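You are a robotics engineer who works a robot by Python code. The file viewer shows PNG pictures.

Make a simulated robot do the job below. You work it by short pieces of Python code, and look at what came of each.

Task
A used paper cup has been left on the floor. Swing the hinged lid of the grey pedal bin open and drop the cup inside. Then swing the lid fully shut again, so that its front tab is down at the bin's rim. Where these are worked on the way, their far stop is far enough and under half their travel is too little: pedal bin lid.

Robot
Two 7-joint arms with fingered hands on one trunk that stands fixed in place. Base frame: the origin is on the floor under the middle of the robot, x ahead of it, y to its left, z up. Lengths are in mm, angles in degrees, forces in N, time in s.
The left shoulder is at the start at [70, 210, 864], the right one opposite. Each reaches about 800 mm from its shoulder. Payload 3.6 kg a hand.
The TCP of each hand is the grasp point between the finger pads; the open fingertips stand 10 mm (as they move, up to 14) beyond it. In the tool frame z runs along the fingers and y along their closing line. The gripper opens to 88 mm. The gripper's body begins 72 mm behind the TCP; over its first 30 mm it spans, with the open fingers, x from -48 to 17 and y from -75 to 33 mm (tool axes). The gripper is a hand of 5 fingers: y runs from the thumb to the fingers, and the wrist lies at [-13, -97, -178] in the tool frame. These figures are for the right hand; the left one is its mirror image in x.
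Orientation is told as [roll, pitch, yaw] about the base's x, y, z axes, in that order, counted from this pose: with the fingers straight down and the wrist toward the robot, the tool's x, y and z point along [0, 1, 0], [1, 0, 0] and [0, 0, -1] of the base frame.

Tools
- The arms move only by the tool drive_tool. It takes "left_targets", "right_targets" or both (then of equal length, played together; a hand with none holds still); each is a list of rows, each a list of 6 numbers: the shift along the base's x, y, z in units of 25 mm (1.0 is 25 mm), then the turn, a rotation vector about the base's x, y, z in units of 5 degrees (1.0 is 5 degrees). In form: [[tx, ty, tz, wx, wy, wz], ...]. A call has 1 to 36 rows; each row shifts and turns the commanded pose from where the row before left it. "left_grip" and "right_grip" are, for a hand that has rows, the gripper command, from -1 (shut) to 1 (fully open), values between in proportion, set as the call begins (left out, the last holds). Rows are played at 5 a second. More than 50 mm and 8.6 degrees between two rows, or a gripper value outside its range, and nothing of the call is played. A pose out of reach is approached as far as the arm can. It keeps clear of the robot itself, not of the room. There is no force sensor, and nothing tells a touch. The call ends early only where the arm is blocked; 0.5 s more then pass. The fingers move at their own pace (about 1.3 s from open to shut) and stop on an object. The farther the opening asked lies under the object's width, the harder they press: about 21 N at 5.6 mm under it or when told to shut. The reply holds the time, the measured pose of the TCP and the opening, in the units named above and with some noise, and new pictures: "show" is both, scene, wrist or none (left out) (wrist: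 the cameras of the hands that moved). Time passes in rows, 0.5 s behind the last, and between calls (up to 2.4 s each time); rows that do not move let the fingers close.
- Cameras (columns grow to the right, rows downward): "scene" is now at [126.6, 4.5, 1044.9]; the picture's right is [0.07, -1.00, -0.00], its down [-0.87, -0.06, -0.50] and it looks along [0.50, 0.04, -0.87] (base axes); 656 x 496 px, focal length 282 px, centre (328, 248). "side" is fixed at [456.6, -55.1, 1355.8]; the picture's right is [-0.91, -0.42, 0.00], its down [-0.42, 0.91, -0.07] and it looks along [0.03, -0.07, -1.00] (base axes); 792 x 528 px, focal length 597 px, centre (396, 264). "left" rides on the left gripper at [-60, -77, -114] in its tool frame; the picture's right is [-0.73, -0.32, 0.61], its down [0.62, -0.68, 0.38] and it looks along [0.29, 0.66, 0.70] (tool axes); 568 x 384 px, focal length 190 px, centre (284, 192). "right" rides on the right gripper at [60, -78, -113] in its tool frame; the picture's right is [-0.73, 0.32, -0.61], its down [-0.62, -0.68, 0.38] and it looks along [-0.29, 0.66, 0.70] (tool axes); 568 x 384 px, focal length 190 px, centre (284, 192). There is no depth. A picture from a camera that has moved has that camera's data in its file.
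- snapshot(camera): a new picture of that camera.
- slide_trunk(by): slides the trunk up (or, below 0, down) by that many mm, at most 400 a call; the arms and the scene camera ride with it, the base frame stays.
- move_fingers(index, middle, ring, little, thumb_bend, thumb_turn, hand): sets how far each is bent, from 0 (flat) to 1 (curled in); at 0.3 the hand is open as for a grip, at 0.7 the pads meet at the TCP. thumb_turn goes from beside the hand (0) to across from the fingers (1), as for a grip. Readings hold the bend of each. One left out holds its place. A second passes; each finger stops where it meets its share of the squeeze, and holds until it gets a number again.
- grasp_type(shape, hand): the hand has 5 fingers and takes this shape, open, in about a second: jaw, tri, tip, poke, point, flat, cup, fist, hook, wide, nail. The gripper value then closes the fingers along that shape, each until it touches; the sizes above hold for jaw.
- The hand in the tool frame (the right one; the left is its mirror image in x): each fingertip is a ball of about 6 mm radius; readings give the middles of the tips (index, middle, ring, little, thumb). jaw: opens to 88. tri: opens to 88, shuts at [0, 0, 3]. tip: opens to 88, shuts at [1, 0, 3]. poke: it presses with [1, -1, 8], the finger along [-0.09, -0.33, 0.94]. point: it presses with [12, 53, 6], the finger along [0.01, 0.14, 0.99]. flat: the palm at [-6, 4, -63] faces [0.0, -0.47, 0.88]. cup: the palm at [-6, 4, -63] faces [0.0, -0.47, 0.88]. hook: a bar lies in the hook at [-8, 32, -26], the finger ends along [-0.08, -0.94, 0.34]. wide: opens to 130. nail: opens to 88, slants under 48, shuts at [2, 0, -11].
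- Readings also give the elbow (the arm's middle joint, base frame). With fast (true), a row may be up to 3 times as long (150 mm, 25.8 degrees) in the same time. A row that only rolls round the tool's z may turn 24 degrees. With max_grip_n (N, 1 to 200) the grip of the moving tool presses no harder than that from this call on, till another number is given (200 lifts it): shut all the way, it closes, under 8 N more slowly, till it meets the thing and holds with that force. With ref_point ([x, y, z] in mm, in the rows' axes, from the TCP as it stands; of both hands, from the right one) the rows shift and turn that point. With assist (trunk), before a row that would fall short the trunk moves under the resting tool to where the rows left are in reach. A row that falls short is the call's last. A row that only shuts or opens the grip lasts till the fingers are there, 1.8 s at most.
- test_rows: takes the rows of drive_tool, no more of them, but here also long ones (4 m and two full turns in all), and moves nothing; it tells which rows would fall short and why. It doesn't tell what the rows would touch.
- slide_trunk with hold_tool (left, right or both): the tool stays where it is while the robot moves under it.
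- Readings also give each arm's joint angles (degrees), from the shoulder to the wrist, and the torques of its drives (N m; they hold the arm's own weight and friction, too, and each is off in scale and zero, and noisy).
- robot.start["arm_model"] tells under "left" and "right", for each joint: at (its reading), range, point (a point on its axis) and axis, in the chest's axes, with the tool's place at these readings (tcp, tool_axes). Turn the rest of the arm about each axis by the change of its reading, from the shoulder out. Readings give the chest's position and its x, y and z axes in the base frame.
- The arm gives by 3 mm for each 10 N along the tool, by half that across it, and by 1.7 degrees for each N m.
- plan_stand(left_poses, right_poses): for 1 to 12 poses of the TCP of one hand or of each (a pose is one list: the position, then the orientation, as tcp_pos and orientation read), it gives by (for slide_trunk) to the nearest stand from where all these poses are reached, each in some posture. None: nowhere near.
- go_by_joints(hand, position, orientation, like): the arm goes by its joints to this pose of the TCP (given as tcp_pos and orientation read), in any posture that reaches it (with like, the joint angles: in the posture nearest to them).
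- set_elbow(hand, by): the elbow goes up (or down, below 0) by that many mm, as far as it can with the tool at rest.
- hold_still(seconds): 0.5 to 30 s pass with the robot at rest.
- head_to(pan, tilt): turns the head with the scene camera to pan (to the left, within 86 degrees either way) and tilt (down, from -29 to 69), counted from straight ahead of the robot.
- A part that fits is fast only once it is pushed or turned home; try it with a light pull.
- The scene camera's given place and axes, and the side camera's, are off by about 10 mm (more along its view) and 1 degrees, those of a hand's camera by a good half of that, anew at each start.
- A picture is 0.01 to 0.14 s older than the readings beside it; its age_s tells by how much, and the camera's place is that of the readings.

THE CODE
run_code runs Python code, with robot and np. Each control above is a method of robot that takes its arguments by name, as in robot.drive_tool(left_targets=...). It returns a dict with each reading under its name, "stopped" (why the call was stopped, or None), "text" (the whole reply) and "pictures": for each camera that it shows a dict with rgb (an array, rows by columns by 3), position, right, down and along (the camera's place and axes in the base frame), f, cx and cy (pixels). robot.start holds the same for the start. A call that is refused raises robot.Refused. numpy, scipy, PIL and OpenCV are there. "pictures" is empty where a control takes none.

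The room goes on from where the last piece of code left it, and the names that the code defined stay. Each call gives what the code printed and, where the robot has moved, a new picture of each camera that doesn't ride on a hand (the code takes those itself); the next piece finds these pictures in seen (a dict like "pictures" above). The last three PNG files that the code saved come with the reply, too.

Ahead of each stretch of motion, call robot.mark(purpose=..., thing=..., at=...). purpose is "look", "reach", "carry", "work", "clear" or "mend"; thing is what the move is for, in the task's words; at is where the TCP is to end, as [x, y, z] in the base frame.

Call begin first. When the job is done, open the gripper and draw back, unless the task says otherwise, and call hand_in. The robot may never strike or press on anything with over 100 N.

Request:
begin()

```text
The code runs in /workdir/runs/start0.
time_s: 0.0
left_tcp_pos: [553.4, 132.1, 807.0]
left_orientation: [0.0, 0.1, 0.0]
left_width: 88.0
left_shape: jaw
left_bend: [0.3, 0.3, 0.3, 0.3, 0.3, 0.97]
left_fingertips: [[-4.5, 49.5, 1.9], [9.0, 49.8, 3.3], [23.4, 50.4, -0.1], [36.3, 47.7, -16.0], [-0.6, -49.3, 1.0]]
left_joint angles: [108.7, 42.0, -91.2, 105.7, 73.1, -80.9, 65.3]
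left_joint torques: [11.61, -2.07, 6.79, 0.3, -0.75, -0.04, -0.12]
left_elbow: [308.3, 392.4, 944.2]
right_tcp_pos: [478.3, -338.6, 745.3]
right_orientation: [-0.1, 0.1, 0.0]
right_width: 87.5
right_shape: jaw
right_bend: [0.3, 0.3, 0.3, 0.3, 0.3, 0.97]
right_fingertips: [[4.6, 49.0, 2.1], [-9.2, 49.9, 3.3], [-23.3, 50.3, -0.5], [-35.9, 48.1, -16.1], [-0.1, -50.2, 1.1]]
right_joint angles: [48.6, 76.4, -31.5, 121.0, 68.2, -80.7, 37.9]
right_joint torques: [7.66, 6.06, 5.95, -0.37, -0.36, 0.43, 0.03]
right_elbow: [151.9, -504.1, 825.6]
trunk travel left (down, up): [-400.0, 540.0]
chest position: [1.8, -1.1, 862.8]
chest axes: [[1.0, -0.0004, -0.0025], [0.0004, 1.0, 0.0007], [0.0025, -0.0007, 1.0]]
head pan, tilt: [4.1, 60.1]
at 0 s; pictures: scene, side
```

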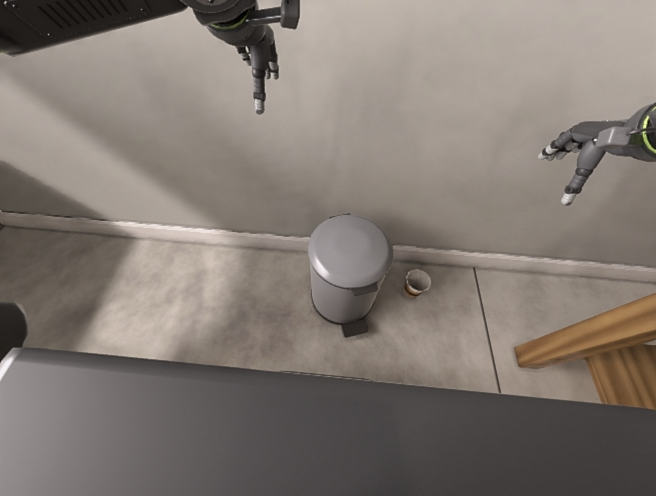

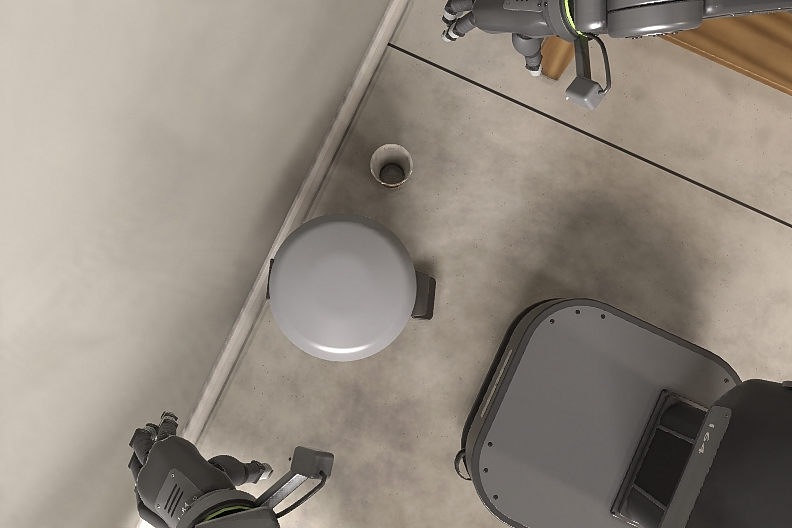

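```python
from PIL import Image
import json
print(robot.start.keys())
P=robot.start['pictures']
for k,v in P.items():
    print(k,{a:(b if a!='rgb' else b.shape) for a,b in v.items()})
def crop(p,box,s,name):
    im=Image.fromarray(p['rgb'].astype(np.uint8)).crop(box)
    im=im.resize((im.width*s,im.height*s),Image.BICUBIC); im.save(name)
crop(P['scene'],(290,195,450,355),6,'a.png')
crop(P['side'],(250,130,460,380),4,'b.png')
print(json.dumps(robot.start['arm_model'],default=str))
```

```text
dict_keys(['stopped', 'text', 'time_s', 'left_tcp_pos', 'left_orientation', 'left_width', 'left_shape', 'left_bend', 'left_fingertips', 'left_joint angles', 'left_joint torques', 'left_elbow', 'right_tcp_pos', 'right_orientation', 'right_width', 'right_shape', 'right_bend', 'right_fingertips', 'right_joint angles', 'right_joint torques', 'right_elbow', 'trunk travel left (down, up)', 'chest position', 'chest axes', 'head pan, tilt', 'pictures', 'arm_model'])
scene {'position': array([ 126.6,    4.5, 1044.9]), 'right': array([ 7.060e-02, -9.975e-01, -9.000e-04]), 'down': array([-0.8657, -0.0608, -0.4969]), 'along': array([ 0.4956,  0.0358, -0.8678]), 'f': 282.4, 'cx': 328.0, 'cy': 248.0, 'age_s': 0.121, 'rgb': (496, 656, 3)}
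right {'position': array([ 400. , -280.2,  859.8]), 'right': array([ 0.3227, -0.727 ,  0.606 ]), 'down': array([-0.6821, -0.6225, -0.3836]), 'along': array([ 0.6562, -0.2895, -0.6968]), 'f': 189.6, 'cx': 284.0, 'cy': 192.0, 'age_s': 0.117, 'rgb': (384, 568, 3)}
left {'position': array([475.9,  72.6, 922.3]), 'right': array([-0.3253, -0.7266, -0.6052]), 'down': array([-0.6819,  0.6237, -0.3822]), 'along': array([ 0.6552,  0.2884, -0.6984]), 'f': 189.6, 'cx': 284.0, 'cy': 192.0, 'age_s': 0.123, 'rgb': (384, 568, 3)}
side {'position': array([ 456.6,  -55.1, 1355.8]), 'right': array([-0.9087, -0.4174,  0.    ]), 'down': array([-0.4163,  0.9061, -0.075 ]), 'along': array([ 0.0313, -0.0681, -0.9972]), 'f': 597.2, 'cx': 396.0, 'cy': 264.0, 'age_s': 0.136, 'rgb': (528, 792, 3)}
{"left": {"at": [108.72, 42.0, -91.17, 105.72, 73.15, -80.91, 65.28], "range": [[-66.0, 170.0], [-23.0, 147.0], [-147.0, 147.0], [2.0, 144.0], [-164.0, 164.0], [-81.0, 81.0], [-172.0, 172.0]], "point": [[67.8, 143.0, 0.2], [67.8, 210.9, 0.2], [132.5, 272.5, 22.2], [302.2, 394.6, 79.5], [366.5, 323.9, 99.4], [450.7, 146.4, 124.2], [483.9, 146.3, 80.4]], "axis": [[0.0, -1.0, 0.0007], [-0.3233, 0.0007, 0.9463], [-0.7033, -0.6692, -0.2398], [0.3103, 0.0145, -0.9505], [-0.4252, 0.8964, -0.1251], [-0.7238, -0.4197, -0.5477], [-0.6038, 0.0012, 0.7971]], "slides": [false, false, false, false, false, false, false], "tcp": [548.1, 133.5, -53.3], "tool_axes": [[-0.0006, 1.0, -0.0019], [1.0, 0.0006, 0.0025], [0.0025, -0.0019, -1.0]]}, "right": {"at": [48.58, 76.36, -31.48, 120.96, 68.19, -80.68, 37.86], "range": [[-66.0, 170.0], [-23.0, 147.0], [-147.0, 147.0], [2.0, 144.0], [-164.0, 164.0], [-81.0, 81.0], [-172.0, 172.0]], "point": [[67.8, -141.8, 0.4], [67.8, -209.7, 0.5], [84.1, -299.1, -13.8], [149.6, -504.3, -38.1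], [235.1, -470.2, -5.5], [377.4, -350.3, 62.2], [410.7, -350.3, 18.4]], "axis": [[0.0, -1.0, 0.0007], [-0.6597, -0.0005, -0.7515], [0.1772, -0.9719, -0.1549], [-0.2783, -0.2004, 0.9394], [0.7184, 0.6057, 0.3421], [0.4885, -0.7894, 0.3719], [0.605, -0.0007, -0.7962]], "slides": [false, false, false, false, false, false, false], "tcp": [475.0, -337.8, -115.3], "tool_axes": [[0.0002, 1.0, -0.0007], [1.0, -0.0002, 0.004], [0.004, -0.0007, -1.0]]}}
at 0 s; pictures: a.png, b.png
```

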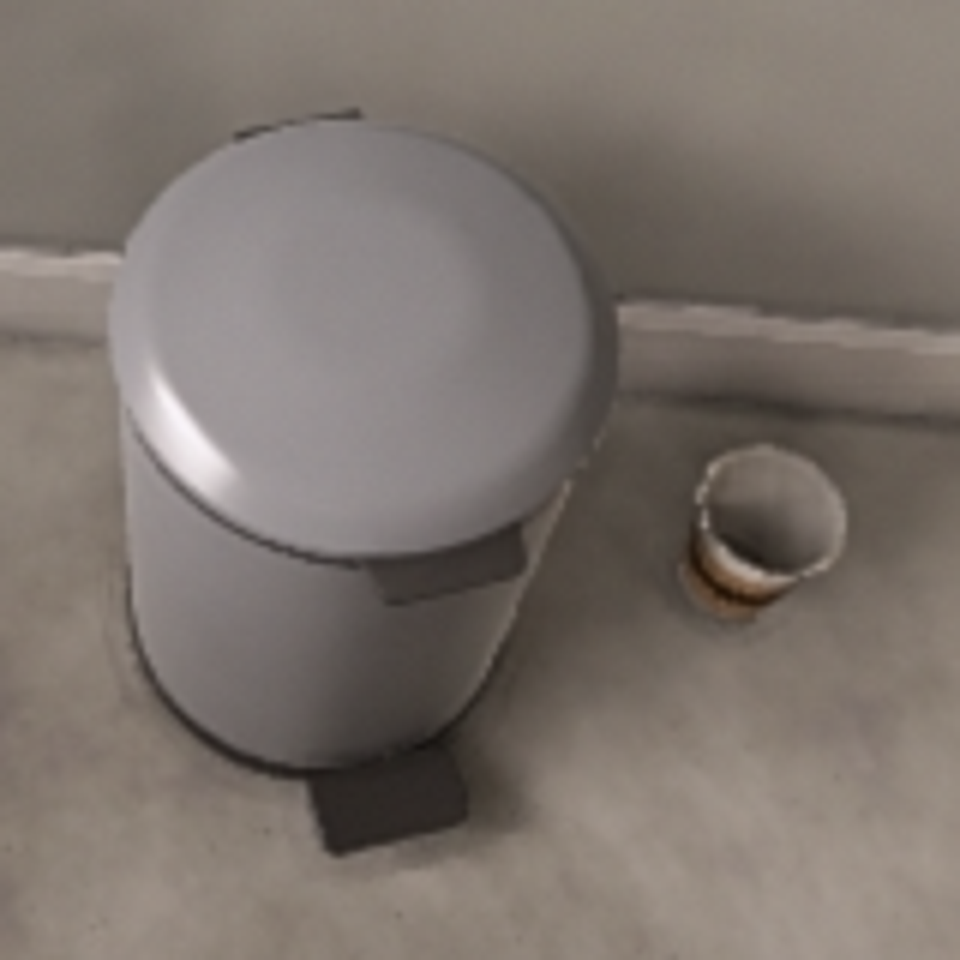

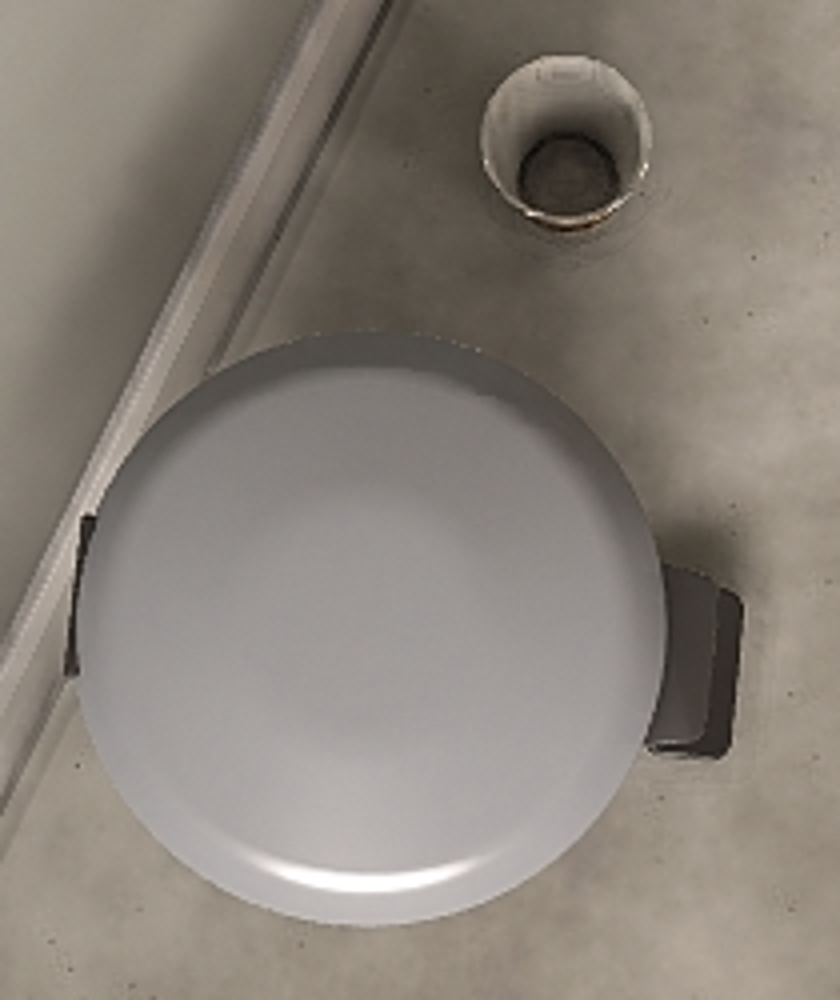

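```python
def ray(p,u,v):
    d=np.array(p['along'])+np.array(p['right'])*(u-p['cx'])/p['f']+np.array(p['down'])*(v-p['cy'])/p['f']
    return np.array(p['position'],float),d/np.linalg.norm(d)
def tri(*obs):
    A=np.zeros((3,3));b=np.zeros(3);rs=[]
    for p,u,v in obs:
        o,d=ray(p,u,v);M=np.eye(3)-np.outer(d,d);A+=M;b+=M@o;rs.append((o,M))
    x=np.linalg.solve(A,b)
    return x.round(1),[round(float(np.linalg.norm(M@(x-o))),1) for o,M in rs]
def onz(p,u,v,z):
    o,d=ray(p,u,v);return (o+d*(z-o[2])/d[2]).round(1)
def proj(p,x):
    d=np.array(x,float)-p['position'];z=d@p['along']
    return np.array([p['cx']+p['f']*(d@p['right'])/z,p['cy']+p['f']*(d@p['down'])/z])
sc=lambda x,y:(P['scene'],290+x/6,195+y/6)
sd=lambda x,y:(P['side'],250+x/4,130+y/4)
print('tabL',tri(sc(388,604),sd(706,742)))
print('tabR',tri(sc(527,570),sd(718,585)))
print('pedL',tri(sc(333,856),sd(728,758)))
print('pedR',tri(sc(470,818),sd(745,595)))
print('hingeL',tri(sc(235,134),sd(65,676)))
print('hingeR',tri(sc(358,109),sd(82,514)))
print('cup rim',tri(sc(772,512),sd(566,138)))
print('lid c',tri(sc(364,335),sd(372,628)))
print('wall', onz(*sc(700,403),0),onz(*sc(950,428),0),onz(*sc(30,338),0),onz(*sd(390,10),0),onz(*sd(215,368),0),onz(*sd(5,805),0))
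crop(P['left'],(0,0,568,384),2,'a.png');crop(P['right'],(0,0,568,384),2,'b.png')
```

```text
tabL (array([404.2, -58.1, 299.8]), [8.9, 8.9])
tabR (array([ 428.3, -123.8,  292. ]), [9.1, 9.1])
pedL (array([369.8, -56.4, -69.7]), [11.7, 11.7])
pedR (array([ 401.3, -147.2,  -77.2]), [14.0, 14.0])
hingeL (array([675.2,  32.9, 286.9]), [7.2, 7.2])
hingeR (array([701.3, -35. , 280.9]), [8.0, 8.0])
cup rim (array([ 610.8, -346.3,  -28.7]), [12.5, 12.5])
lid c (array([561.4, -43.1, 272.6]), [7.9, 7.9])
wall [ 678.7 -282.3    0. ] [ 671.4 -451.8    0. ] [697.3 185.9   0. ] [ 728.6 -378.2    0. ] [ 731.3 -147.2    0. ] [732.5 127.    0. ]
at 0 s; pictures: a.png, b.png
```

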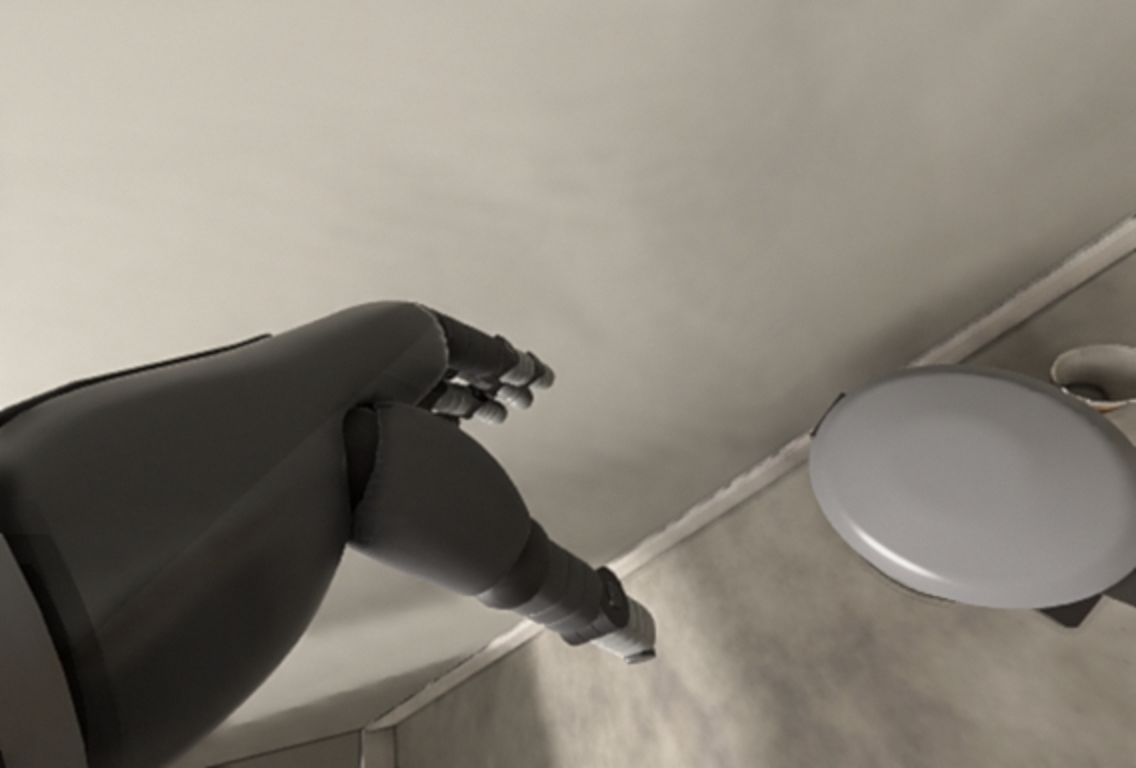

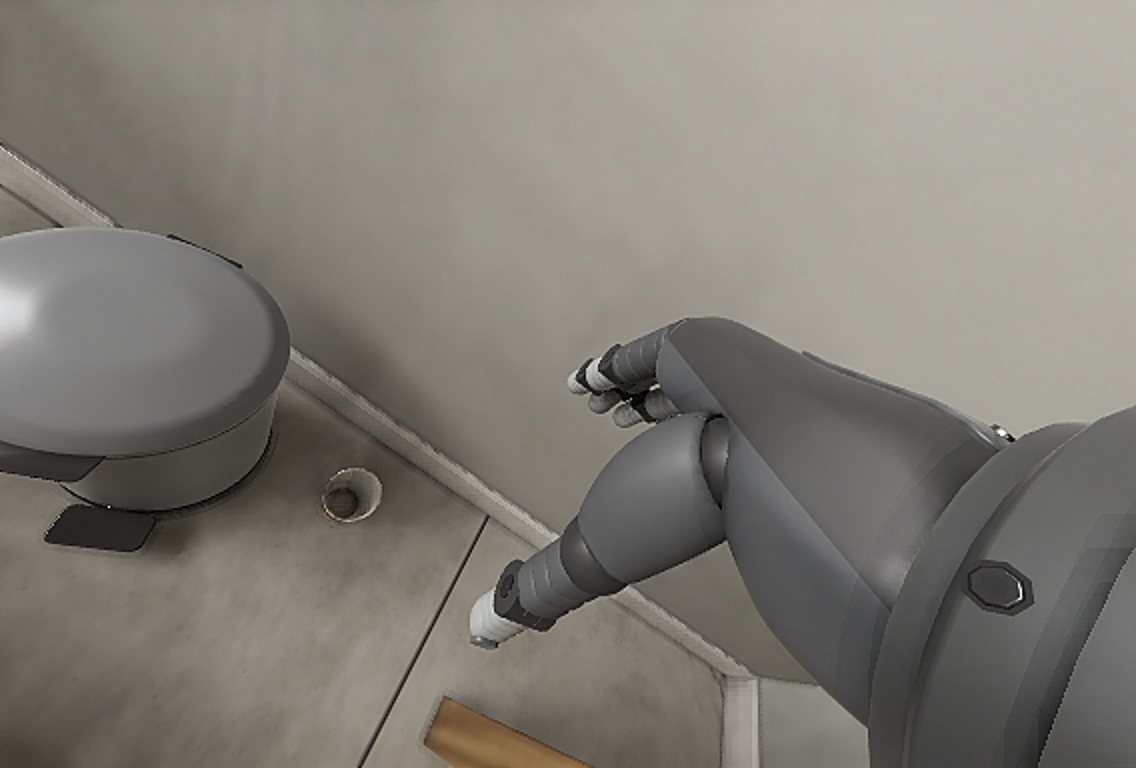

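```python
from PIL import ImageDraw
def crop(p,box,s,name,grid=10,pts=(),gain=1.0):
    a=np.clip(p['rgb'].astype(float)*gain,0,255).astype(np.uint8)
    im=Image.fromarray(a).crop(box)
    im=im.resize((im.width*s,im.height*s),Image.BICUBIC)
    d=ImageDraw.Draw(im)
    if grid:
        for u in range((box[0]//grid+1)*grid,box[2],grid):
            x=(u-box[0])*s; d.line([(x,0),(x,6)],fill=(255,255,0)); 
            if u%(2*grid)==0:d.text((x+2,6),str(u),fill=(255,255,0))
        for v in range((box[1]//grid+1)*grid,box[3],grid):
            y=(v-box[1])*s; d.line([(0,y),(6,y)],fill=(255,255,0)); 
            if v%(2*grid)==0:d.text((8,y-4),str(v),fill=(255,255,0))
    for q in pts:
        x=(q[0]-box[0])*s;y=(q[1]-box[1])*s
        d.ellipse([x-2,y-2,x+2,y+2],fill=(255,0,0))
    if name: im.save(name)
    return im
def tips(r,h):
    from scipy.spatial.transform import Rotation as R
    Rm=R.from_euler('xyz',r[h+'_orientation'],degrees=True).as_matrix()@np.array([[0,1,0],[1,0,0],[0,0,-1.]]).T
    return np.array(r[h+'_tcp_pos'])+np.array(r[h+'_fingertips'])@Rm.T
T=np.vstack([tips(robot.start,'left'),tips(robot.start,'right')])
crop(P['right'],(0,100,260,300),5,'a.png',gain=1.3)
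i1=crop(P['scene'],(220,30,300,130),6,None,pts=[proj(P['scene'],t) for t in T],gain=1.3)
i2=crop(P['scene'],(525,115,625,215),6,None,pts=[proj(P['scene'],t) for t in T],gain=1.3)
im=Image.new('RGB',(1080,600));im.paste(i1,(0,0));im.paste(i2,(480,0));im.save('b.png')
i1=crop(P['side'],(120,400,290,500),6,None,pts=[proj(P['side'],t) for t in T],gain=1.3)
i2=crop(P['side'],(400,0,570,90),6,None,pts=[proj(P['side'],t) for t in T],gain=1.3)
im=Image.new('RGB',(1020,1140));im.paste(i1,(0,0));im.paste(i2,(0,600));im.save('c.png')
```

```text
at 0 s; pictures: a.png, b.png, c.png
```

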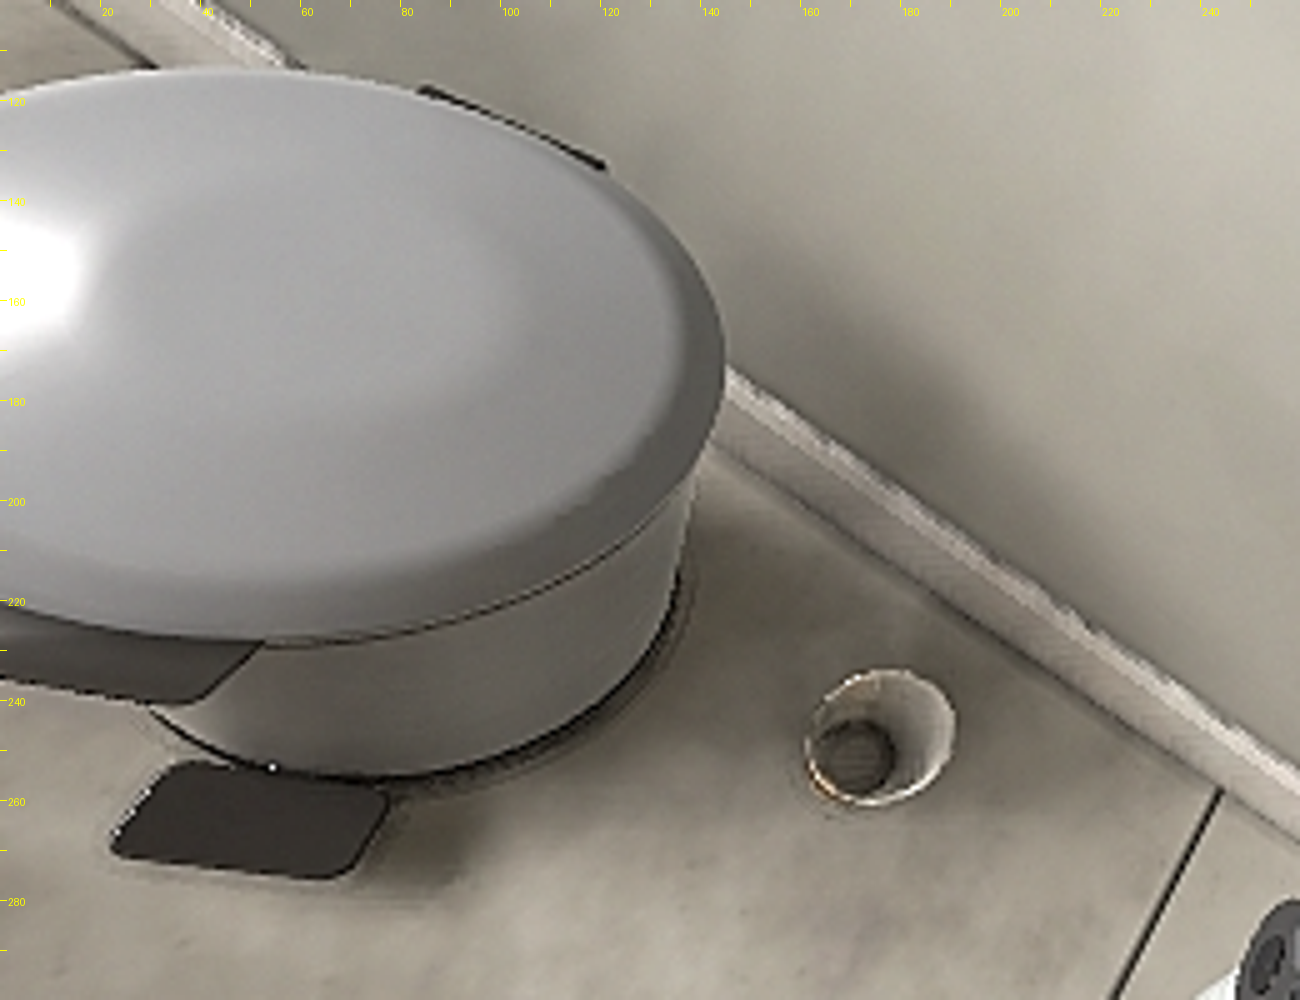

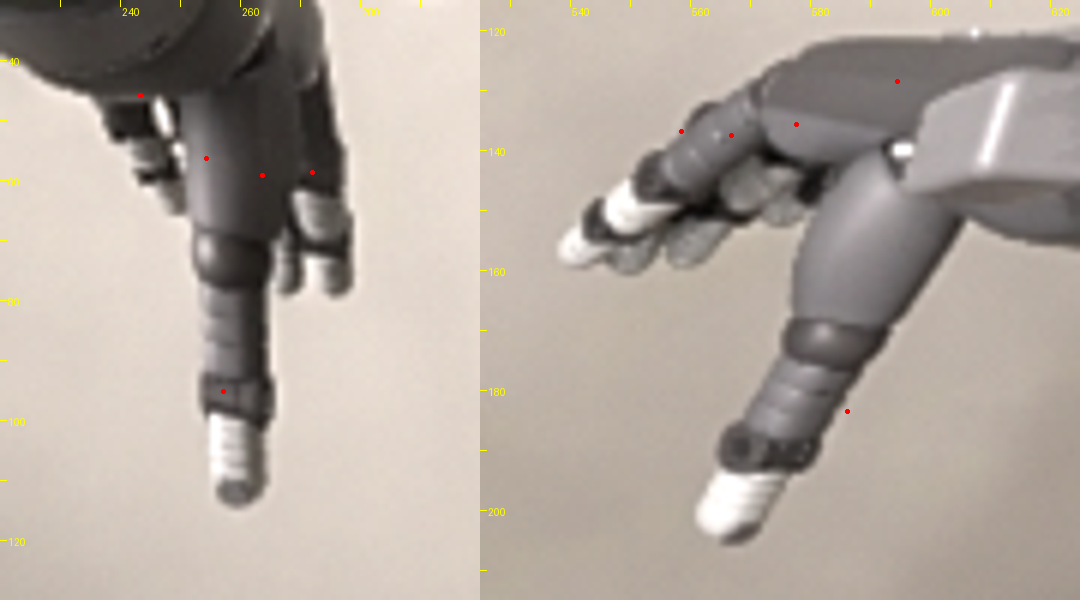

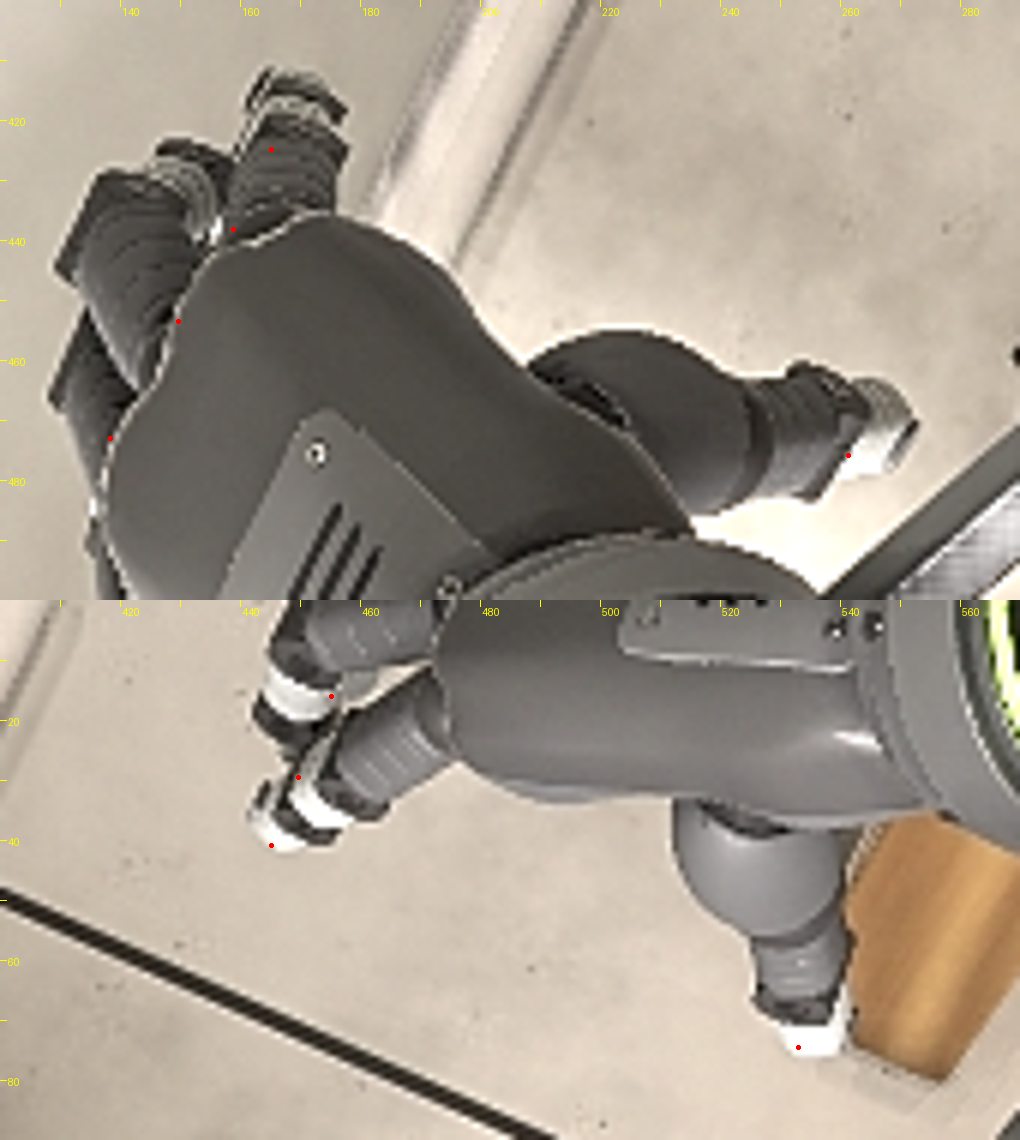

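```python
from scipy.spatial.transform import Rotation as R
from scipy.optimize import least_squares
def adj(p,c):
    # c: shift (right,down,along) mm, rotvec deg in camera axes
    M=np.array([p['right'],p['down'],p['along']],float).T
    M2=M@R.from_rotvec(np.radians(c[3:6])).as_matrix()
    q=dict(p);q['position']=np.array(p['position'])+M@c[:3]
    q['right'],q['down'],q['along']=M2.T
    return q
S=lambda x,y:(290+x/6,195+y/6); D=lambda x,y:(250+x/4,130+y/4); RR=lambda x,y:(x/5,100+y/5)
known=[('scene',T[4],(259.3,110.8),1),('scene',T[0],(275.8,76.7),1),('scene',T[1],(267.8,76.7),1),
('scene',T[5],(541.2,156.7),1),('scene',T[6],(550,157.8),1),('scene',T[7],(559.2,156.7),1),('scene',T[9],(566.3,200.8),1),
('side',T[4],(267.5,470.8),1.5),('side',T[0],(170,418),3),('side',T[5],(446.3,36.7),1.5),('side',T[9],(535.3,71),1.5),
('right',T[5],(289,191),2),('right',T[9],(243,314),2.5),('left',T[0],(272,189),2),('left',T[4],(320,321),2.5)]
feat={'seam':[('scene',(474.5,267)),('side',(388,44)),('right',RR(1222,790))],
'tabL':[('scene',S(386,606)),('side',D(708,748))],
'tabR':[('scene',S(530,572)),('side',D(720,580)),('right',RR(196,706))],
'pedL':[('scene',S(331,858)),('side',D(730,762)),('right',RR(103,857)),('left',(538.5,314.5))],
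'pedR':[('scene',S(472,820)),('side',D(747,590)),('right',RR(342,883))],
'hinL':[('scene',S(235,134)),('side',D(65,676)),('right',RR(420,88)),('left',(405.5,217))],
'hinR':[('scene',S(358,109)),('side',D(82,514)),('right',RR(607,166)),('left',(421.5,196.5))],
'cup':[('scene',S(772,512)),('side',D(566,138)),('right',RR(881,738))],
'leg':[('scene',(520,368)),('side',(557.5,80)),('right',(212.5,371))]}
cams=['scene','side','right','left'];fn=list(feat)
x0=np.concatenate([np.zeros(24)]+[tri(*[(P[c],*uv) for c,uv in feat[f]])[0] for f in fn])
def res(x):
    C={c:adj(P[c],x[6*i:6*i+6]) for i,c in enumerate(cams)};r=[]
    for i,c in enumerate(cams):
        s=1 if i<2 else .6
        r+=list(x[6*i:6*i+6]/(np.array([8,8,14,1,1,1])*s))
    for c,X,uv,s in known: r+=list((proj(C[c],X)-uv)/s)
    for j,f in enumerate(fn):
        X=x[24+3*j:27+3*j]
        for c,uv in feat[f]: r+=list((proj(C[c],X)-uv)/(0.7 if f!='leg' else 3))
        if f=='seam': r.append(X[2]/2)
    return np.array(r)
sol=least_squares(res,x0,loss='soft_l1');x=sol.x
np.set_printoptions(suppress=True,precision=2,linewidth=150)
print(x[:24].reshape(4,6));
for j,f in enumerate(fn):print(f,x[24+3*j:27+3*j])
print(res(x))
CAL={c:x[6*i:6*i+6] for i,c in enumerate(cams)}
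C={c:adj(P[c],CAL[c]) for c in cams}
```

```text
[[ -0.55   0.05 -20.52   1.64   0.89  -1.26]
 [ -2.32   2.25  -2.64  -0.2   -0.11   0.14]
 [  4.55  -7.69   5.74   0.14   0.22  -0.15]
 [  0.04  -4.78  16.9    0.31   0.15   0.83]]
seam [ 731.87 -602.05   -0.15]
tabL [405.37 -57.66 357.06]
tabR [ 431.32 -124.25  348.48]
pedL [375.05 -59.45  33.94]
pedR [ 404.78 -146.27   35.44]
hinL [663.33  28.22 352.43]
hinR [686.7  -36.36 350.63]
cup [ 594.27 -322.21  101.1 ]
leg [ 336.89 -695.13  -14.94]
[-0.07  0.01 -1.47  1.64  0.89 -1.26 -0.29  0.28 -0.19 -0.2  -0.11  0.14  0.95 -1.6   0.68  0.23  0.36 -0.25  0.01 -1.    2.01  0.52  0.26  1.39
  1.31 -0.04 -0.71 -0.1  -0.49  0.12  0.73  0.11 -0.48 -0.2   0.27 -0.44 -0.11  0.36 -0.7  -0.31  0.26  0.67  1.06  0.33  0.22 -0.28 -0.19  0.25
  0.14 -0.86 -0.25  0.55  0.11 -0.51 -0.16 -0.26  0.35 -0.08 -0.08 -0.34 -0.08 -0.74 -0.14  0.23 -0.34 -0.22 -0.11 -1.24 -0.89 -0.5   0.8  -0.44
 -0.17  0.27 -1.67 -0.13 -0.1  -0.32  0.58  0.78 -0.12 -0.2   0.68  0.17  0.21  0.16  0.23 -0.01  0.56  0.7  -0.45  0.4   0.19  0.4   0.69 -0.16
  0.6  -0.08  0.04  0.02 -1.43  0.24  0.18  0.13  0.47  0.63 -0.32 -0.28 -0.1  -0.1  -0.25 -0.11  0.33]
at 0 s; pictures: none, as the robot has not moved
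```

```python
crop(P['side'],(440,0,792,528),2,'a.png',grid=20,gain=1.3)
crop(P['scene'],(490,260,656,430),6,'b.png',gain=1.3)
crop(P['side'],(395,255,455,335),12,'c.png',grid=5,gain=1.8)
for z in (0,200,300,400,450,600,750):
    print(z,'beam',onz(C['side'],665,37,z),onz(C['side'],791,97,z),'legtop scene',onz(C['scene'],655,295,z),'base',onz(C['side'],490,375,z),onz(C['side'],462,440,z),onz(C['side'],520,320,z))
def fitcirc(pts):
    pts=np.array(pts)[:,:2];A=np.c_[2*pts,np.ones(len(pts))];s=np.linalg.lstsq(A,(pts**2).sum(1),rcond=None)[0]
    return s[:2],np.sqrt(s[2]+s[:2]@s[:2])
for z in (345,355,365):
    print(z,fitcirc([onz(C['side'],*D(*q),z) for q in [(372,331),(667,630),(372,926),(76,630),(581,419),(163,837),(581,837),(163,419)]]),
      fitcirc([onz(C['right'],*RR(*q),z) for q in [(300,646),(500,605),(650,522),(725,355),(100,626)]]),
      fitcirc([onz(C['scene'],*S(*q),z) for q in [(130,420),(200,505),(300,552),(400,560),(560,490),(620,345)]]))
for z in (90,100,110):
    print(z,fitcirc([onz(C['side'],*D(*q),z) for q in [(566,54),(652,138),(566,224),(480,138)]]),
     fitcirc([onz(C['right'],*RR(*q),z) for q in [(885,669),(955,725),(875,806),(806,750)]]),
     fitcirc([onz(C['scene'],*S(*q),z) for q in [(765,446),(846,520),(785,580),(698,500)]]))
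print('cup bottom',fitcirc([onz(C['side'],*D(*q),5) for q in [(568,132),(618,180),(518,180)]]))
print('skirting top',tri((C['side'],*D(305,0)),(C['right'],*RR(1000,548))))
```

```text
0 beam [ 149.  -885.7    0. ] [-172.7 -874.3   -0. ] legtop scene [  668.9 -1329.2     0. ] base [204.4   0.6   0. ] [203.  157.8   0. ] [ 192.5 -140.3    0. ]
200 beam [ 194.4 -762.9  200. ] [ -79.9 -753.2  200. ] legtop scene [  564.9 -1078.2   200. ] base [241.7  -7.2 200. ] [240.5 126.9 200. ] [ 231.6 -127.3  200. ]
300 beam [ 217.1 -701.5  300. ] [ -33.5 -692.6  300. ] legtop scene [ 512.9 -952.7  300. ] base [260.3 -11.  300. ] [259.3 111.5 300. ] [ 251.1 -120.8  300. ]
400 beam [ 239.9 -640.2  400. ] [  12.9 -632.1  400. ] legtop scene [ 460.9 -827.2  400. ] base [279.  -14.9 400. ] [278.  96. 400.] [ 270.6 -114.3  400. ]
450 beam [ 251.2 -609.5  450. ] [  36.1 -601.8  450. ] legtop scene [ 434.9 -764.5  450. ] base [288.3 -16.8 450. ] [287.4  88.3 450. ] [ 280.4 -111.   450. ]
600 beam [ 285.3 -517.4  600. ] [ 105.8 -511.   600. ] legtop scene [ 356.9 -576.3  600. ] base [316.3 -22.6 600. ] [315.5  65.2 600. ] [ 309.6 -101.2  600. ]
750 beam [ 319.4 -425.3  750. ] [ 175.4 -420.2  750. ] legtop scene [ 278.9 -388.1  750. ] base [344.2 -28.4 750. ] [343.7  42.  750. ] [338.9 -91.5 750. ]
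345 (array([555.89, -45.07]), np.float64(125.56691892817129)) (array([557.01, -48.  ]), np.float64(123.39095112778159)) (array([558.18, -43.73]), np.float64(127.23800744697226))
355 (array([554.87, -45.17]), np.float64(124.32755594920802)) (array([554.13, -52.52]), np.float64(120.96543940583867)) (array([551.94, -43.08]), np.float64(125.38970237550494))
365 (array([553.96, -45.23]), np.float64(123.1000581115584)) (array([551.34, -57.05]), np.float64(118.58975028512793)) (array([545.88, -42.38]), np.float64(123.70215940620344))
90 (array([ 595.75, -324.67]), np.float64(46.384483211935425)) (array([ 597.9 , -322.49]), np.float64(47.01441055937893)) (array([ 600.71, -325.4 ]), np.float64(46.61337067177631))
100 (array([ 594.67, -322.56]), np.float64(46.05947536280328)) (array([ 595.5 , -321.94]), np.float64(46.40866599349718)) (array([ 595.76, -322.05]), np.float64(46.161554795172734))
110 (array([ 593.61, -320.39]), np.float64(45.66848247983885)) (array([ 593.06, -321.43]), np.float64(45.80052471676959)) (array([ 590.76, -318.65]), np.float64(45.66252686799696))
cup bottom (array([ 593.68, -320.9 ]), np.float64(28.695219146360373))
skirting top (array([ 727.1, -306.9,  181.3]), [10.4, 10.4])
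at 0 s; pictures: a.png, b.png, c.png
```

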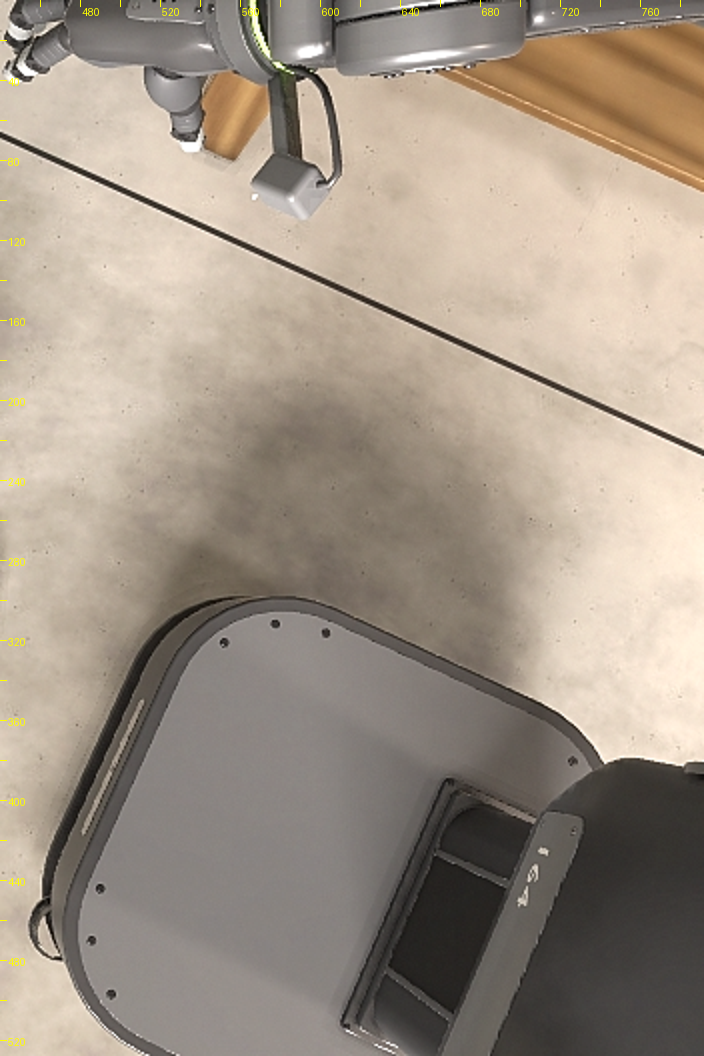

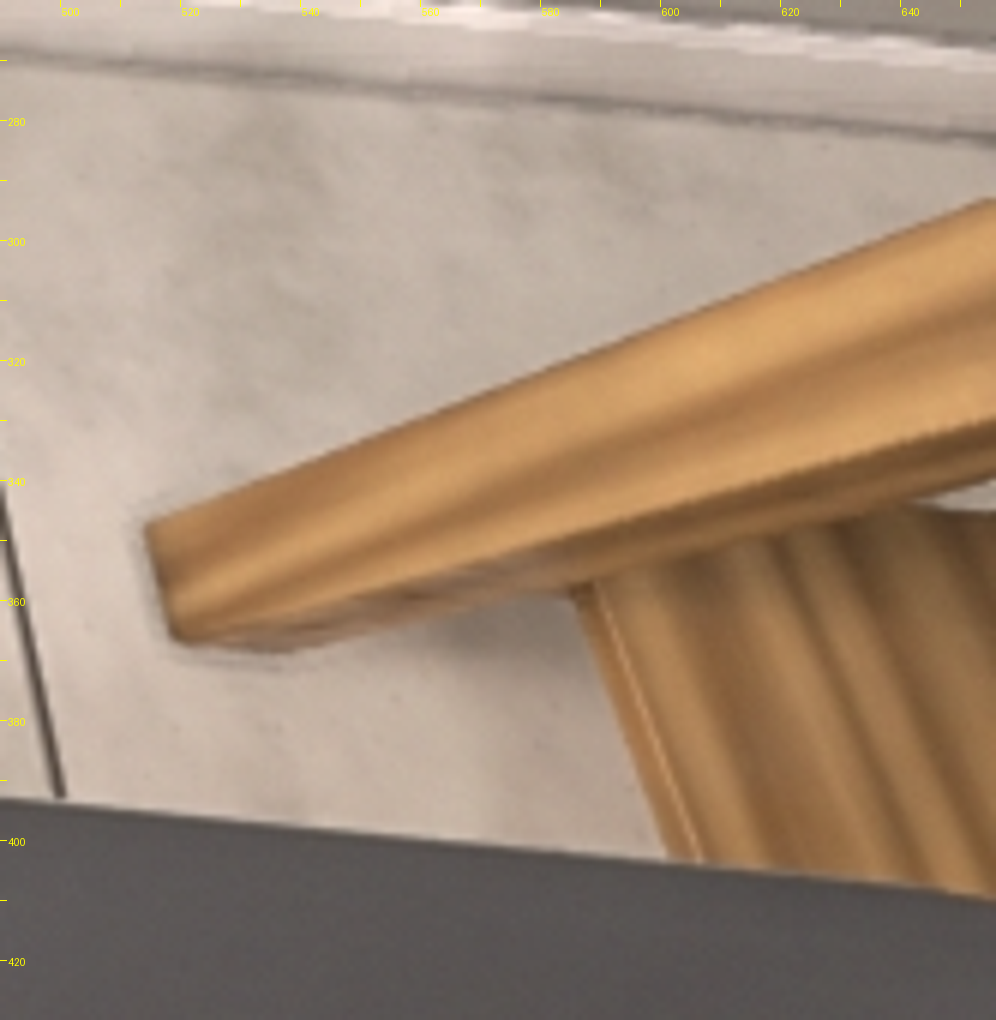

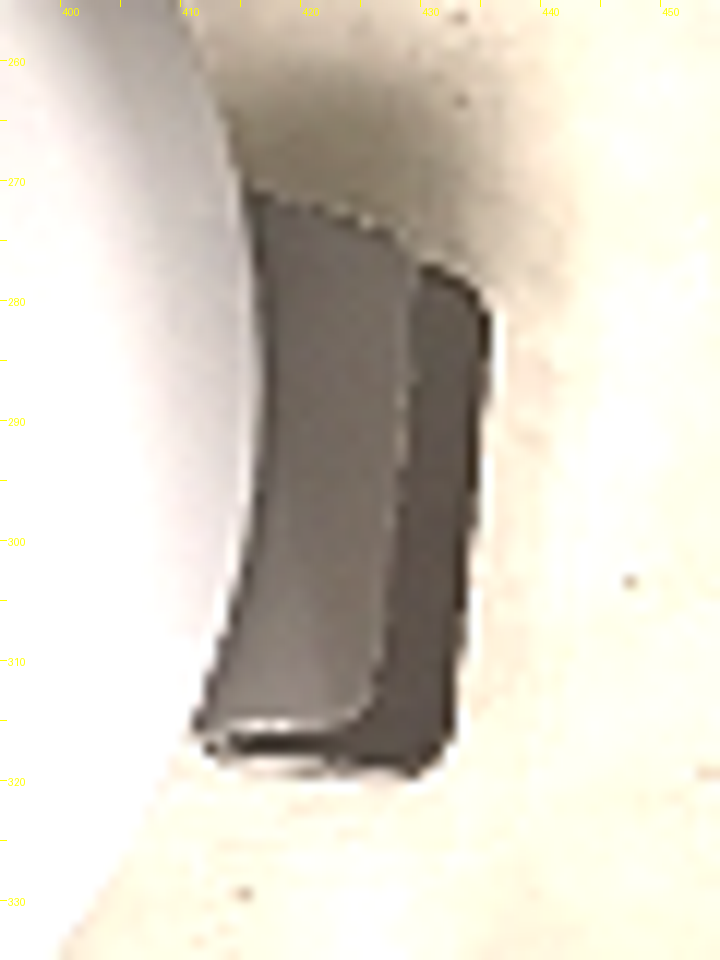

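```python
B0=np.array([[0,1,0],[1,0,0],[0,0,-1.]]).T
def Rm_of(o): return R.from_euler('xyz',o,degrees=True).as_matrix()@B0
def eul(M): return R.from_matrix(M@B0.T).as_euler('xyz',degrees=True)
psi=np.radians(19.0)
e1=np.array([np.cos(psi),np.sin(psi),0]);e2=np.array([-np.sin(psi),np.cos(psi),0]);e3=np.array([0,0,1.])
BC=np.array([556,-45,0.])
def bf(a,b,z): return BC+e1*a+e2*b+e3*z
def tobf(X): d=np.array(X)-BC; return np.array([d@e1,d@e2,d[2]])
for j,f in enumerate(fn):print(f,tobf(x[24+3*j:27+3*j]))
def lori(a,b):
    a,b=np.radians([a,b]);z0=-e2*np.cos(a)+e1*np.sin(a)
    z=z0*np.cos(b)-e3*np.sin(b);y=e3*np.cos(b)+z0*np.sin(b)
    return np.array([np.cross(y,z),y,z]).T
H=bf(124,0,348)
def lidpose(th,p0,M0):
    Q=R.from_rotvec(e2*np.radians(th)).as_matrix();return H+Q@(p0-H),Q@M0
AM=robot.start['arm_model']
def fk(h,q,chest):
    m=AM[h];Rr=np.eye(3);t=np.zeros(3);pts=[]
    for i in range(7):
        p=np.array(m['point'][i]);pts.append(Rr@p+t+chest)
        Q=R.from_rotvec(np.array(m['axis'][i])*np.radians(q[i]-m['at'][i])).as_matrix()
        t=Rr@(p-Q@p)+t;Rr=Rr@Q
    return Rr@np.array(m['tcp'])+t+chest,Rr@np.array(m['tool_axes']).T,np.array(pts)
def ik(h,p,M,chest,q0):
    rg=np.array(AM[h]['range']);q0=np.clip(q0,rg[:,0]+.5,rg[:,1]-.5)
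    def f(q):
        a,b,_=fk(h,q,chest);return np.r_[a-p,R.from_matrix(b@M.T).as_rotvec()*300,(q-q0)*0.02]
    s=least_squares(f,q0,bounds=(rg[:,0],rg[:,1]));return s.x,np.linalg.norm(s.fun[:6])
p0=bf(-138,19,350)
for dz in (-300,-380):
  ch=np.array([2,-1,863+dz])
  for a,b in ((25,12),(40,12)):
    q=np.array([20,40,-40,110,60,-30,0.])
    print('dz',dz,'a',a)
    for th in (0,25,50,75,98):
        p,M=lidpose(th,p0,lori(a,b));q,e=ik('left',p,M,ch,q);pts=fk('left',q,ch)[2]
        print(th,p.round(),q.round(),round(e,1),'elb',pts[3].round(),'wr',pts[5].round())
  q=np.array(AM['right']['at'])
  for p,o in (([595,-322,300],[0,0,10]),([595,-322,70],[0,0,10]),([550,-300,480],[0,-15,20]),([540,-55,480],[0,-15,30]),([540,-55,400],[0,-15,30])):
    q,e=ik('right',np.array(p),Rm_of(o),ch,q);pts=fk('right',q,ch)[2]
    print(p,q.round(),round(e,1),'elb',pts[3].round(),'wr',pts[5].round())
for a in (25,40):
    L=[list(p)+list(eul(M)) for p,M in [lidpose(th,p0,lori(a,12)) for th in (0,25,50,75,98)]]
    print(robot.plan_stand(left_poses=[[float(v) for v in l] for l in L],right_poses=[[595,-322,70,0,0,10],[540,-55,480,0,-15,30],[540,-55,400,0,-15,30]])['text'])
```

```text
seam [ -15.07 -583.96   -0.15]
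tabL [-146.54   37.07  357.06]
tabR [-143.68  -34.34  348.48]
pedL [-175.8    45.25   33.94]
pedR [-175.95  -46.53   35.44]
hinL [125.32  34.28 352.43]
hinR [126.39 -34.38 350.63]
cup [ -54.06 -274.56  101.1 ]
leg [-418.83 -543.37  -14.94]
dz -300 a 25
0 [419. -72. 350.] [  4.  21. -48. 114.  38.  17. -22.] 0.0 elb [108. 302. 272.] wr [294.  76. 292.]
25 [443. -64. 461.] [ -2.  -5. -27. 133.  22. -34.   1.] 0.0 elb [ 87. 168. 258.] wr [301.  79. 438.]
50 [509. -41. 550.] [ 25. -20. -13. 128.  16. -72.  26.] 0.0 elb [216. 100. 315.] wr [365. 101. 567.]
75 [605.  -8. 602.] [ 53.  -4. -10. 102.  31. -81.  57.] 0.0 elb [332. 186. 404.] wr [476. 139. 655.]
98 [703.  26. 607.] [ 73.  -3.  -1.  61.  40. -81.  57.] 0.0 elb [372. 195. 502.] wr [600. 182. 685.]
dz -300 a 40
0 [419. -72. 350.] [-10.   7. -40. 115.  33.  15. -37.] 0.0 elb [ 39. 227. 257.] wr [259.  39. 292.]
25 [443. -64. 461.] [-13. -23. -31. 135.   2. -37.  -8.] 0.0 elb [ 34.  76. 288.] wr [271.  43. 457.]
50 [509. -41. 550.] [ 28. -23. -19. 128.  -4. -81.  28.] 6.7 elb [224.  81. 329.] wr [347.  67. 594.]
75 [605.  -8. 602.] [ 70.  16. -35.  98.  42. -81.  76.] 0.0 elb [360. 278. 484.] wr [473. 112. 698.]
98 [703.  26. 607.] [ 86.   6. -28.  48.  56. -80.  59.] 0.0 elb [377. 228. 570.] wr [613. 161. 729.]
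[595, -322, 300] [ 47.  54. -44.  91.  57. -63.  16.] 0.0 elb [ 227. -448.  446.] wr [ 502. -351.  478.]
[595, -322, 70] [ 36.  37. -50.  57.  53. -32.   2.] 0.0 elb [ 235. -380.  366.] wr [ 502. -351.  248.]
[550, -300, 480] [ 54.  68. -34. 111.  72. -65.  15.] 0.0 elb [ 190. -489.  506.] wr [ 423. -360.  627.]
[540, -55, 480] [ 67.  34. -50. 115.  50. -80.  36.] 0.0 elb [ 322. -365.  477.] wr [ 425. -136.  627.]
[540, -55, 400] [ 57.  37. -54. 117.  41. -71.  36.] 0.0 elb [ 298. -375.  436.] wr [ 425. -136.  547.]
dz -380 a 25
0 [419. -72. 350.] [  1.  13. -38. 126.  35.  -3. -23.] 0.0 elb [ 97. 262. 181.] wr [294.  76. 292.]
25 [443. -64. 461.] [  8. -16. -25. 138.  16. -53.   4.] 0.0 elb [136. 112. 199.] wr [301.  79. 438.]
50 [509. -41. 550.] [ 43. -12. -16. 125.  17. -81.  43.] 0.0 elb [295. 139. 285.] wr [365. 101. 567.]
75 [605.  -8. 602.] [ 69.   4. -17.  95.  40. -81.  68.] 0.0 elb [365. 225. 397.] wr [476. 139. 655.]
98 [703.  26. 607.] [ 87.   1. -10.  49.  49. -79.  61.] 0.0 elb [378. 213. 497.] wr [599. 182. 685.]
dz -380 a 40
0 [419. -72. 350.] [-13.  -4. -35. 127.  23.  -4. -33.] 0.0 elb [ 25. 174. 180.] wr [259.  39. 292.]
25 [443. -64. 461.] [  5. -23. -35. 139. -12. -56.   8.] 0.0 elb [116.  75. 210.] wr [271.  43. 457.]
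50 [509. -41. 550.] [ 39. -23. -18. 123.  -3. -81.  32.] 42.7 elb [267.  82. 284.] wr [359.  60. 561.]
75 [605.  -8. 602.] [ 86.  17. -41.  89.  52. -81.  79.] 0.0 elb [369. 284. 485.] wr [473. 112. 698.]
98 [703.  26. 607.] [105.   1. -33.  21.  63. -79.  52.] 0.1 elb [359. 199. 589.] wr [613. 161. 729.]
[595, -322, 300] [ 55.  55. -41.  93.  61. -73.  16.] 0.0 elb [ 240. -451.  393.] wr [ 502. -351.  478.]
[595, -322, 70] [ 37.  46. -48.  74.  50. -44.  11.] 0.0 elb [ 224. -416.  312.] wr [ 502. -351.  248.]
[550, -300, 480] [ 67.  62. -31. 105.  75. -79.  14.] 0.0 elb [ 225. -474.  444.] wr [ 423. -360.  627.]
[540, -55, 480] [ 84.  35. -55. 110.  62. -81.  38.] 0.0 elb [ 335. -368.  473.] wr [ 425. -136.  627.]
[540, -55, 400] [ 74.  39. -59. 115.  54. -74.  41.] 0.0 elb [ 320. -382.  430.] wr [ 425. -136.  547.]
by: -300.0
by: -300.0
at 0 s; pictures: scene, side
```

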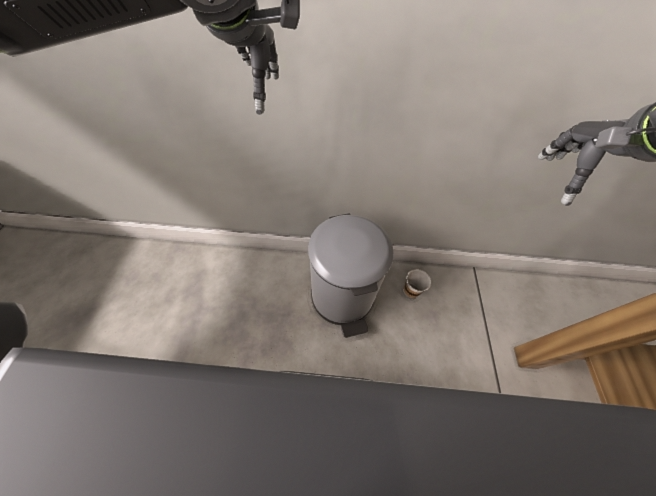

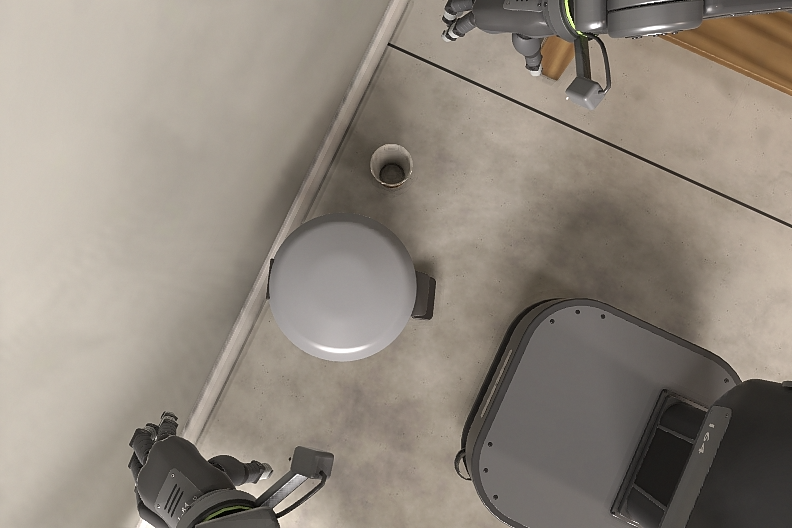

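```python
robot.mark(purpose="reach",thing="pedal bin lid",at=[419,-72,350])
r=robot.slide_trunk(by=-300)
print(r['text'])
```

```text
time_s: 4.2
left_tcp_pos: [551.7, 133.0, 508.3]
left_orientation: [0.0, 0.2, 0.0]
left_width: 88.0
left_shape: jaw
left_bend: [0.3, 0.3, 0.3, 0.3, 0.3, 0.97]
left_fingertips: [[-4.5, 49.5, 1.9], [9.0, 49.8, 3.3], [23.4, 50.4, -0.1], [36.3, 47.7, -16.0], [-0.6, -49.3, 1.0]]
left_joint angles: [108.7, 42.0, -91.2, 105.7, 73.1, -80.9, 65.2]
left_joint torques: [11.11, -1.72, 6.31, 0.39, -0.79, 0.1, -0.05]
left_elbow: [304.3, 394.6, 645.4]
right_tcp_pos: [478.7, -339.3, 447.8]
right_orientation: [0.0, 0.1, 0.0]
right_width: 87.5
right_shape: jaw
right_bend: [0.3, 0.3, 0.3, 0.3, 0.3, 0.97]
right_fingertips: [[4.6, 49.0, 2.1], [-9.2, 49.9, 3.3], [-23.3, 50.3, -0.5], [-35.9, 48.1, -16.1], [-0.1, -50.2, 1.1]]
right_joint angles: [48.9, 76.5, -32.0, 120.9, 68.2, -80.4, 37.9]
right_joint torques: [7.26, 6.3, 5.83, -0.26, -0.25, 0.48, 0.01]
right_elbow: [151.5, -503.4, 528.4]
trunk travel left (down, up): [-100.0, 840.0]
chest position: [1.5, -0.6, 564.9]
chest axes: [[1.0, 0.0, -0.0025], [0.0, 1.0, 0.0007], [0.0025, -0.0007, 1.0]]
head pan, tilt: [4.1, 60.1]
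at 4 s; pictures: scene, side
```

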